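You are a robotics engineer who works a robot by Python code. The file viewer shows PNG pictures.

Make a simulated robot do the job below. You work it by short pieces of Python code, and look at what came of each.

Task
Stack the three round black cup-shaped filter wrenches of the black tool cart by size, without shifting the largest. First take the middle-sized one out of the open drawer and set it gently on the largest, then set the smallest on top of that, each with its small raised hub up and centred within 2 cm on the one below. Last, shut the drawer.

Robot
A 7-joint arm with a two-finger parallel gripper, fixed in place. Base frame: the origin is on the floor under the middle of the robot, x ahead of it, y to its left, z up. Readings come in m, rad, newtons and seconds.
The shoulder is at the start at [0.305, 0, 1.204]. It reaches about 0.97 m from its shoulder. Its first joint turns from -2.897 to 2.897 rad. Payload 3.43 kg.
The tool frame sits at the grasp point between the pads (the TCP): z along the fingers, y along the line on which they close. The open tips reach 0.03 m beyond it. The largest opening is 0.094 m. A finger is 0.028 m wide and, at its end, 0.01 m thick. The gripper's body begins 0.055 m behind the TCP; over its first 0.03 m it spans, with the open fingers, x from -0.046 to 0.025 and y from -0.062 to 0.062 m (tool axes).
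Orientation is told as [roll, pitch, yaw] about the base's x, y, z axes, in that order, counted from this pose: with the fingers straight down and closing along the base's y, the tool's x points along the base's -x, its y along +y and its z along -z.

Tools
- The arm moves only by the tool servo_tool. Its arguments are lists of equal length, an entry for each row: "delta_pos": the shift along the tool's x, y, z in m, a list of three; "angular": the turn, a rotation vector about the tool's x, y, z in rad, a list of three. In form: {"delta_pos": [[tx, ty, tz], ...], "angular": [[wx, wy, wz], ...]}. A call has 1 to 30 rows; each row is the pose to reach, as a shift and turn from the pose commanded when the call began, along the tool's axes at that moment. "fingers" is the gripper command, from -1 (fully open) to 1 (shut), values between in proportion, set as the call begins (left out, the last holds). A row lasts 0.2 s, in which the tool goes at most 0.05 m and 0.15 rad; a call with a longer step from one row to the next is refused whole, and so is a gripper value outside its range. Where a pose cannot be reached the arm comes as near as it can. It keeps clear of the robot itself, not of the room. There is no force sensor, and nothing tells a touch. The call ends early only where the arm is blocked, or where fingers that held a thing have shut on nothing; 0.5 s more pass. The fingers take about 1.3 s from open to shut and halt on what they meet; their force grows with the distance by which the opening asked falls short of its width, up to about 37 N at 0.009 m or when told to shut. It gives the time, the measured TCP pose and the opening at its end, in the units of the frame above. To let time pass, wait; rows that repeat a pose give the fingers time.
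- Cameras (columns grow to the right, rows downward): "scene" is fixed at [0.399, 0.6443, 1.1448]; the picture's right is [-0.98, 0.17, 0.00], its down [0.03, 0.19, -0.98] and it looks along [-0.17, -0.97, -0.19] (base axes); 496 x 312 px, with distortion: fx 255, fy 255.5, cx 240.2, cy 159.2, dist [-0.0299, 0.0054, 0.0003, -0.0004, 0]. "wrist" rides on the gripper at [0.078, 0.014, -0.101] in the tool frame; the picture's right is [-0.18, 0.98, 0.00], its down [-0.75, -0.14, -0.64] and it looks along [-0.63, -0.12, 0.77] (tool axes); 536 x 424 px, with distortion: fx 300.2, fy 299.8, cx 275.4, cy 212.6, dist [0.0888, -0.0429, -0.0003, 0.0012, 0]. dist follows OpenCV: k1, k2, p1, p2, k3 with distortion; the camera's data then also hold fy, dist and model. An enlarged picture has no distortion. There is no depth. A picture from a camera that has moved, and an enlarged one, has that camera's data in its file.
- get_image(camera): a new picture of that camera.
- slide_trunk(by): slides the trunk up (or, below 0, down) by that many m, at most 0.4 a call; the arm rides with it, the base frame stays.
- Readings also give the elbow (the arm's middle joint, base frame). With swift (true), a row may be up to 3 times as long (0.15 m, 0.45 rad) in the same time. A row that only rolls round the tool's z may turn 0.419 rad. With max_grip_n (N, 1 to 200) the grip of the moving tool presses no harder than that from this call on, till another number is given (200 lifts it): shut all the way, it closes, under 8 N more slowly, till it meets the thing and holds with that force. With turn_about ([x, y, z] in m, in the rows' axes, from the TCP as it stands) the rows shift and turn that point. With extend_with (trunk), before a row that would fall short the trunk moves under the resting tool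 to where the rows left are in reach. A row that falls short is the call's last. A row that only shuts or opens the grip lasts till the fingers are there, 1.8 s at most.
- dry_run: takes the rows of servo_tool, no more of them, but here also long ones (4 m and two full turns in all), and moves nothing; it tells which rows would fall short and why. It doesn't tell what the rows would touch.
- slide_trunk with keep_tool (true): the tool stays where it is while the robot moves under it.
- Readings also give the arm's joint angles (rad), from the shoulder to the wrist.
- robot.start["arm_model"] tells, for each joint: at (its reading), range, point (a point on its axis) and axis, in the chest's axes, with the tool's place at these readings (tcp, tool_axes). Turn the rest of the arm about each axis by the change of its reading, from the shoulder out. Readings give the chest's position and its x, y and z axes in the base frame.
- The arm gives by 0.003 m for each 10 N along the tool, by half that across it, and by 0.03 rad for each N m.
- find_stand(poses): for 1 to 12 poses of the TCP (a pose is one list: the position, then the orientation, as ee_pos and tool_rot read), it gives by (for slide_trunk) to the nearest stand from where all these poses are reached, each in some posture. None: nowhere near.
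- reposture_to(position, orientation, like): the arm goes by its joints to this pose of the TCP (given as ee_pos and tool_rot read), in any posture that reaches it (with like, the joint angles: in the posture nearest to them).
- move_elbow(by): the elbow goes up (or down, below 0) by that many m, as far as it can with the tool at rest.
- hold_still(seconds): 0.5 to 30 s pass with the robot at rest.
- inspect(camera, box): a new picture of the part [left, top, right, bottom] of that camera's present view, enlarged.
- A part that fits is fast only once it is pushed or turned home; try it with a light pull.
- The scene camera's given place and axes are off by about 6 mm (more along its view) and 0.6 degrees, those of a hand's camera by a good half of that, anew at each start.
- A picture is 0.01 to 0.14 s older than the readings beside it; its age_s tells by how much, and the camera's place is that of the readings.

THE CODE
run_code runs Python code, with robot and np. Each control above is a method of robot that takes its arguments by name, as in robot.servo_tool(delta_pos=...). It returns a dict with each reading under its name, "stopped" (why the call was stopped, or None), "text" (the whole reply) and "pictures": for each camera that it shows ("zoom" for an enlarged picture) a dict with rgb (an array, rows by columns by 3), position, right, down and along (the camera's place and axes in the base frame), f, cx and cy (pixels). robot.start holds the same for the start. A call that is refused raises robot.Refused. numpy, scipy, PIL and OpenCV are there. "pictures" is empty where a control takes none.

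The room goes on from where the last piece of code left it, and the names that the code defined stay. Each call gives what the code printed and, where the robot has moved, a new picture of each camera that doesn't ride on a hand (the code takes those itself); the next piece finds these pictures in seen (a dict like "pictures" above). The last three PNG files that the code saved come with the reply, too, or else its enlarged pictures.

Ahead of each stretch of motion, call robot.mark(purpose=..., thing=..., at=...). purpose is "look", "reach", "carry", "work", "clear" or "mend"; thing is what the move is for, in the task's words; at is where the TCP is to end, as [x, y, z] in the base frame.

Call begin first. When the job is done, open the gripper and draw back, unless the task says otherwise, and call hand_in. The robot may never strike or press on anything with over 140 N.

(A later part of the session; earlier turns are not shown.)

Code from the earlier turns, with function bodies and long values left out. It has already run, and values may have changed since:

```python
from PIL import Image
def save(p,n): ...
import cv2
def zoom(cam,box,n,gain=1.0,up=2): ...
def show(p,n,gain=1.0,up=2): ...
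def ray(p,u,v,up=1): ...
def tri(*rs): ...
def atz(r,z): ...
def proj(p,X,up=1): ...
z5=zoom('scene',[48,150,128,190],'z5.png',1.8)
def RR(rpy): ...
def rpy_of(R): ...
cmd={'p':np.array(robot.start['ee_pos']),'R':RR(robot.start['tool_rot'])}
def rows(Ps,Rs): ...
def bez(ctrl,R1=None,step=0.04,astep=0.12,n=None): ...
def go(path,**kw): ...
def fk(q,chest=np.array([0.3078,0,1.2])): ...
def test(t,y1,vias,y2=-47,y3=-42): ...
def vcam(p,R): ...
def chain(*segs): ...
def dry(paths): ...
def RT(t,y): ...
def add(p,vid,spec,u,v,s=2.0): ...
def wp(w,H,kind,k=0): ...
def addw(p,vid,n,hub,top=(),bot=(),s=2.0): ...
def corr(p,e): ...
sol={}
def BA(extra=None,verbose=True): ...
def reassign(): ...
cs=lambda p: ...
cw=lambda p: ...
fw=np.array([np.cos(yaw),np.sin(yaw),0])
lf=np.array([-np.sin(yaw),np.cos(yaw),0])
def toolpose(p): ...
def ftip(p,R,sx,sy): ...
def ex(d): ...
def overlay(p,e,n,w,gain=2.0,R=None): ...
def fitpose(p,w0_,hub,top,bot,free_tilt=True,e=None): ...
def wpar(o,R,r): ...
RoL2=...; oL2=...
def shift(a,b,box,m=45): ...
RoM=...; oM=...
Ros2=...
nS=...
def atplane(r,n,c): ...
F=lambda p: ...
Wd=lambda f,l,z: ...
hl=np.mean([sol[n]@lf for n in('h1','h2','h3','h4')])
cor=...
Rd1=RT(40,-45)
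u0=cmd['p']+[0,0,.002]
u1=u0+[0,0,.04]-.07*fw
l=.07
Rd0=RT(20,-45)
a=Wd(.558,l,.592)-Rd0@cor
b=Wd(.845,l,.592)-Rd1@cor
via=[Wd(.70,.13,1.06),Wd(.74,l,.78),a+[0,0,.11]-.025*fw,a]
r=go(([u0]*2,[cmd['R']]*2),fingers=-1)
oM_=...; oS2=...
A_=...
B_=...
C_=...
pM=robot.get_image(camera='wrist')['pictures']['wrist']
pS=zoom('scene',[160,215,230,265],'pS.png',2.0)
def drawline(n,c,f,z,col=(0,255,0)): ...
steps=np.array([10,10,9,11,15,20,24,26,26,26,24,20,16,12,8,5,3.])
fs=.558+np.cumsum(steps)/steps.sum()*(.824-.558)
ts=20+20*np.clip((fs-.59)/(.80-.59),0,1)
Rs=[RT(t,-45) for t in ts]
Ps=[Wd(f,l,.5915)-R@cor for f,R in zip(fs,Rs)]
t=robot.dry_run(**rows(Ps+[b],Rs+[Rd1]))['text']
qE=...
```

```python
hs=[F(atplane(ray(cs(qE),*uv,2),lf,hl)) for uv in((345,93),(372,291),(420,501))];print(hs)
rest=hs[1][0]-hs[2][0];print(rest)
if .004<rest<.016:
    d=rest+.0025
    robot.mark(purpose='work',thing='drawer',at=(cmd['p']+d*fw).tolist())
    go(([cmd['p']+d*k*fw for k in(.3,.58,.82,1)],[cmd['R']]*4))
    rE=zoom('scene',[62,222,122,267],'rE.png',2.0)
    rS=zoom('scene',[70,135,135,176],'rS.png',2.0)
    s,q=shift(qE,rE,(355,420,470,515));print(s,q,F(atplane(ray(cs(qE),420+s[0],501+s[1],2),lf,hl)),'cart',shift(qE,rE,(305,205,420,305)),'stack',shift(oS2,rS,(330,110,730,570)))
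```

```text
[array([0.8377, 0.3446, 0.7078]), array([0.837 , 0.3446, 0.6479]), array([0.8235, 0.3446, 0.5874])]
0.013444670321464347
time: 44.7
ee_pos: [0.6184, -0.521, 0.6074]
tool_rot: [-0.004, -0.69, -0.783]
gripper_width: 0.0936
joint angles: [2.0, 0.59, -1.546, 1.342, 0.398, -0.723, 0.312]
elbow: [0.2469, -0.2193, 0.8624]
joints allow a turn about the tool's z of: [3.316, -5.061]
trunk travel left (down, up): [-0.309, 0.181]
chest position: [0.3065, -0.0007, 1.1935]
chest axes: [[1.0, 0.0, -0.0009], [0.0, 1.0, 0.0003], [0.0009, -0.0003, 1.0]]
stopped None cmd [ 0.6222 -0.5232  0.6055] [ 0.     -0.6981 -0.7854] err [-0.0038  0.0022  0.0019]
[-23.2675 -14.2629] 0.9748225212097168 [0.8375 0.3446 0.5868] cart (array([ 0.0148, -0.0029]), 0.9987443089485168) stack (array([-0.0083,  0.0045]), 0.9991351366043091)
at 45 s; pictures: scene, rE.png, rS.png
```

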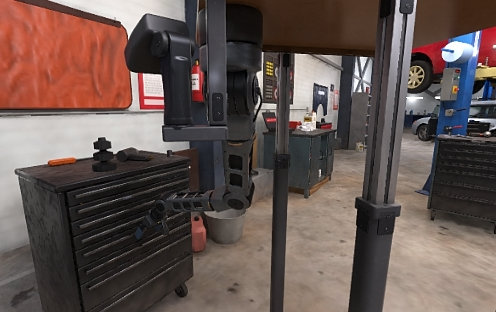

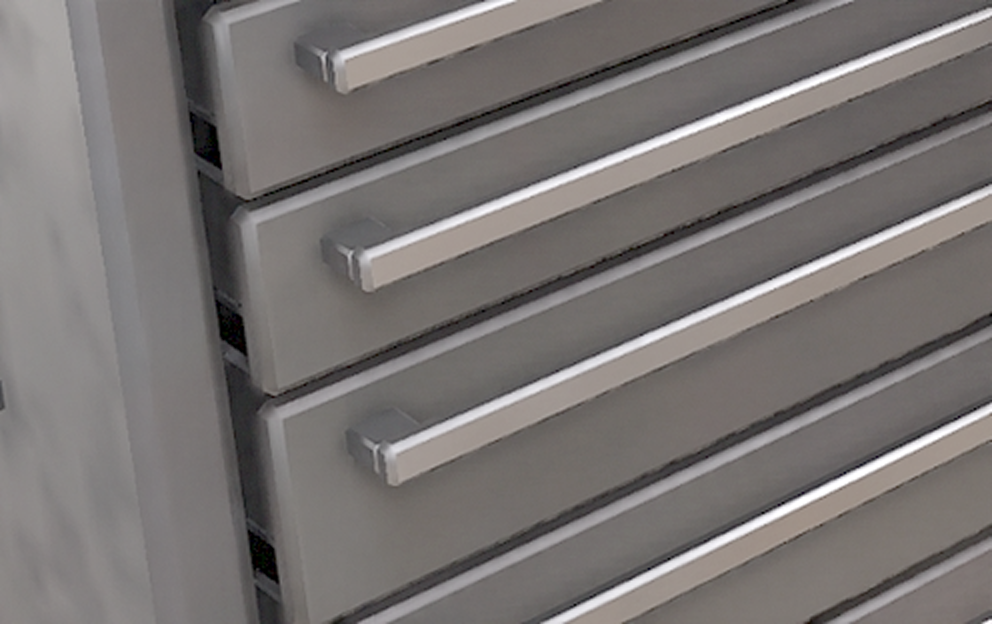

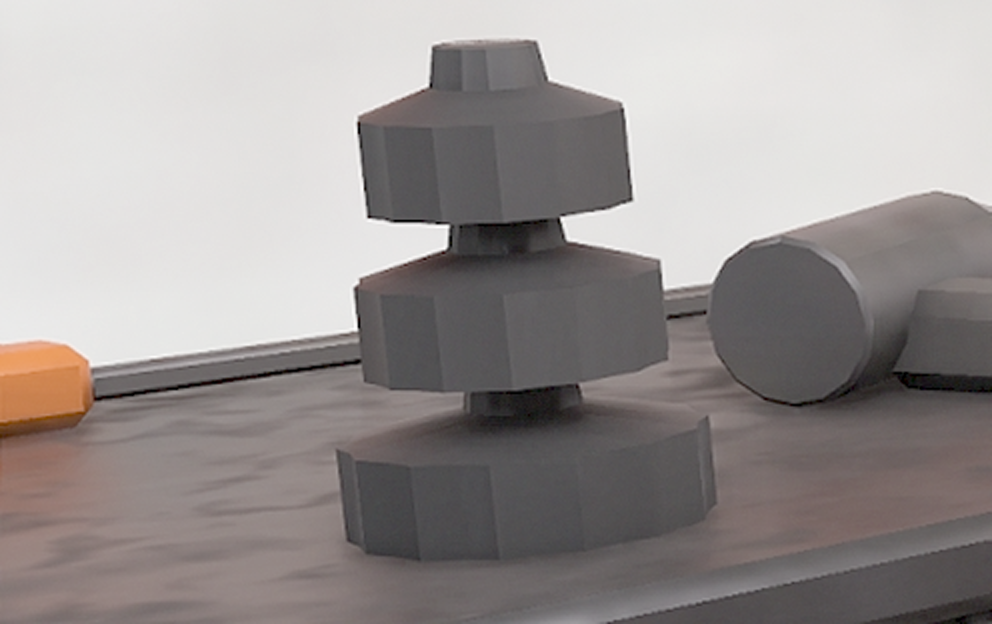

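```python
end=cmd['p']-.11*fw+[0,0,.03]
pth=bez([cmd['p']-.05*fw,end],RT(34,-45),n=5)
t=dry([pth]);print(t)
if t.startswith('every'):
    robot.mark(purpose='clear',thing='drawer',at=end.tolist())
    go(pth)
sE=zoom('scene',[62,222,122,267],'sE.png',2.0)
sS=zoom('scene',[70,135,135,176],'sS.png',2.0)
s5=zoom('scene',[48,150,128,190],'s5.png',1.8)
s0=zoom('scene',[0,130,250,312],'s0.png',1.6)
print('drawer',shift(rE,sE,(335,405,450,500)),'stack',shift(rS,sS,(330,110,730,570)),'largest vs start',shift(z5,s5,(535,255,870,350)))
```

```text
every row is in reach
time: 46.1
ee_pos: [0.5424, -0.4438, 0.6359]
tool_rot: [0.001, -0.594, -0.787]
gripper_width: 0.0935
joint angles: [2.466, 0.564, -1.869, 1.737, 0.38, -0.976, 0.281]
elbow: [0.1699, -0.1588, 0.8453]
joints allow a turn about the tool's z of: [3.665, 0.0]
trunk travel left (down, up): [-0.309, 0.181]
chest position: [0.3064, -0.0008, 1.1926]
chest axes: [[1.0, 0.0, -0.001], [0.0, 1.0, 0.0004], [0.001, -0.0004, 1.0]]
stopped None cmd [ 0.5444 -0.4454  0.6355] [ 0.     -0.5934 -0.7854] err [-0.002   0.0016  0.0004]
drawer (array([0.0227, 0.0028]), 0.9992560148239136) stack (array([-0.0036, -0.0016]), 0.999862015247345) largest vs start (array([-0.1207, -0.0815]), 0.9874904751777649)
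at 46 s; pictures: scene, sS.png, s5.png, s0.png
```

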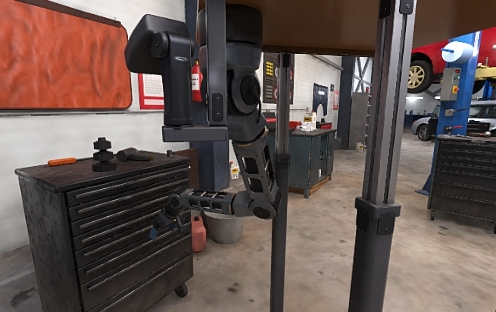

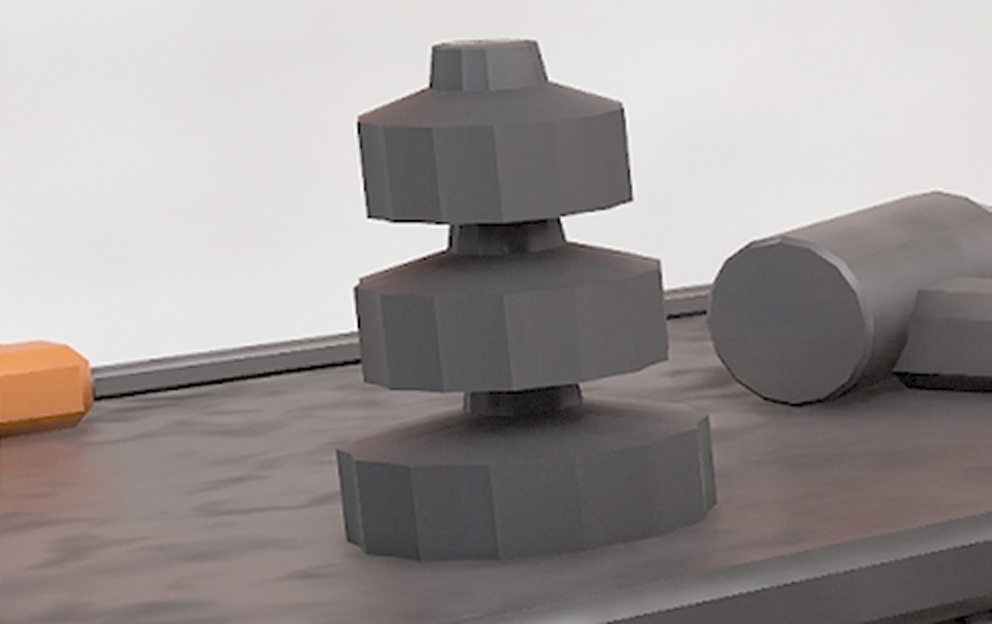

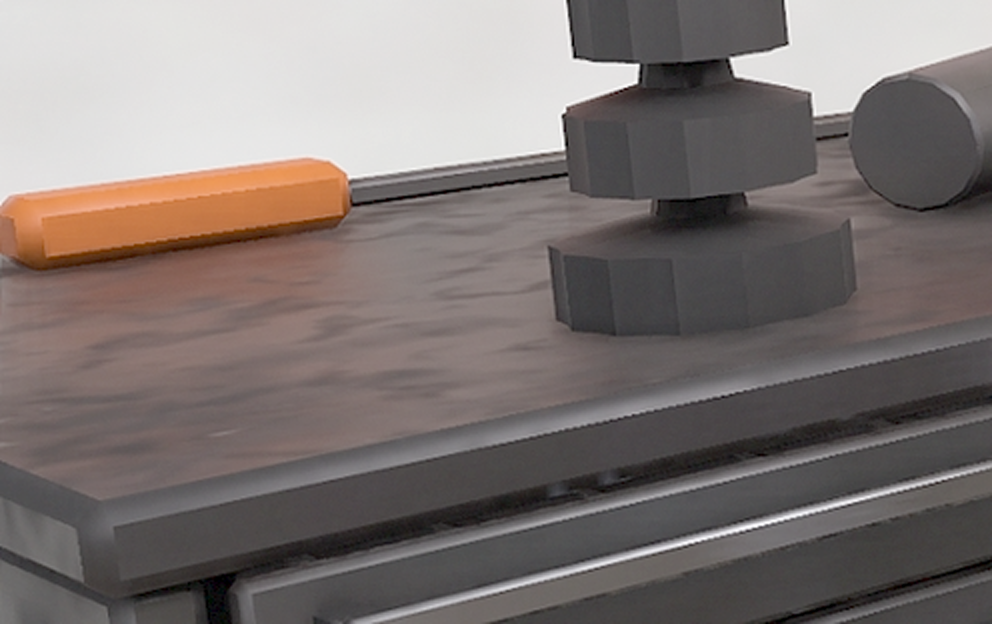

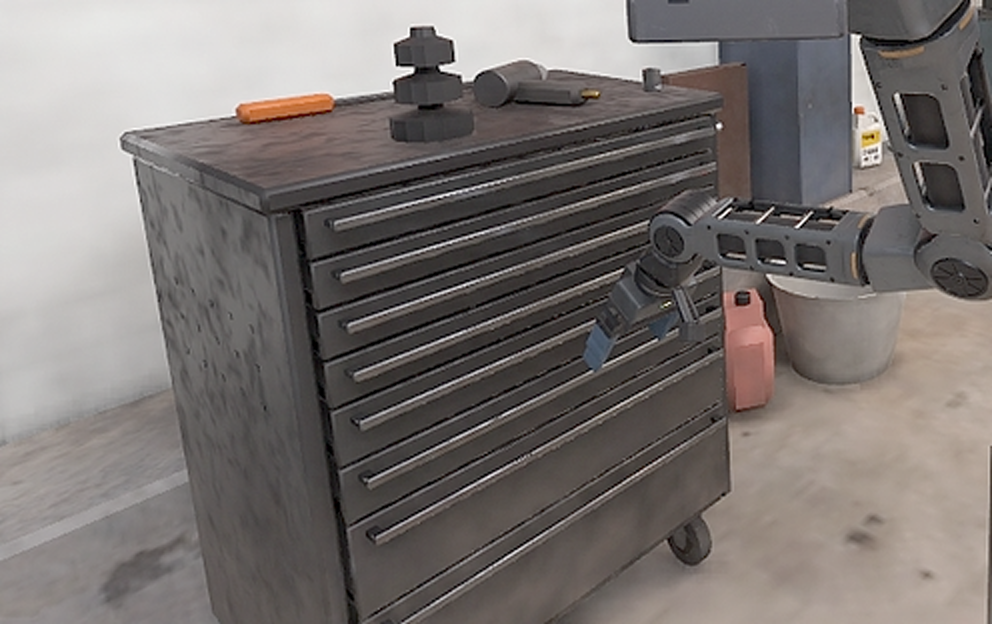

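Request:
hand_in()

```text
Handed in.
```

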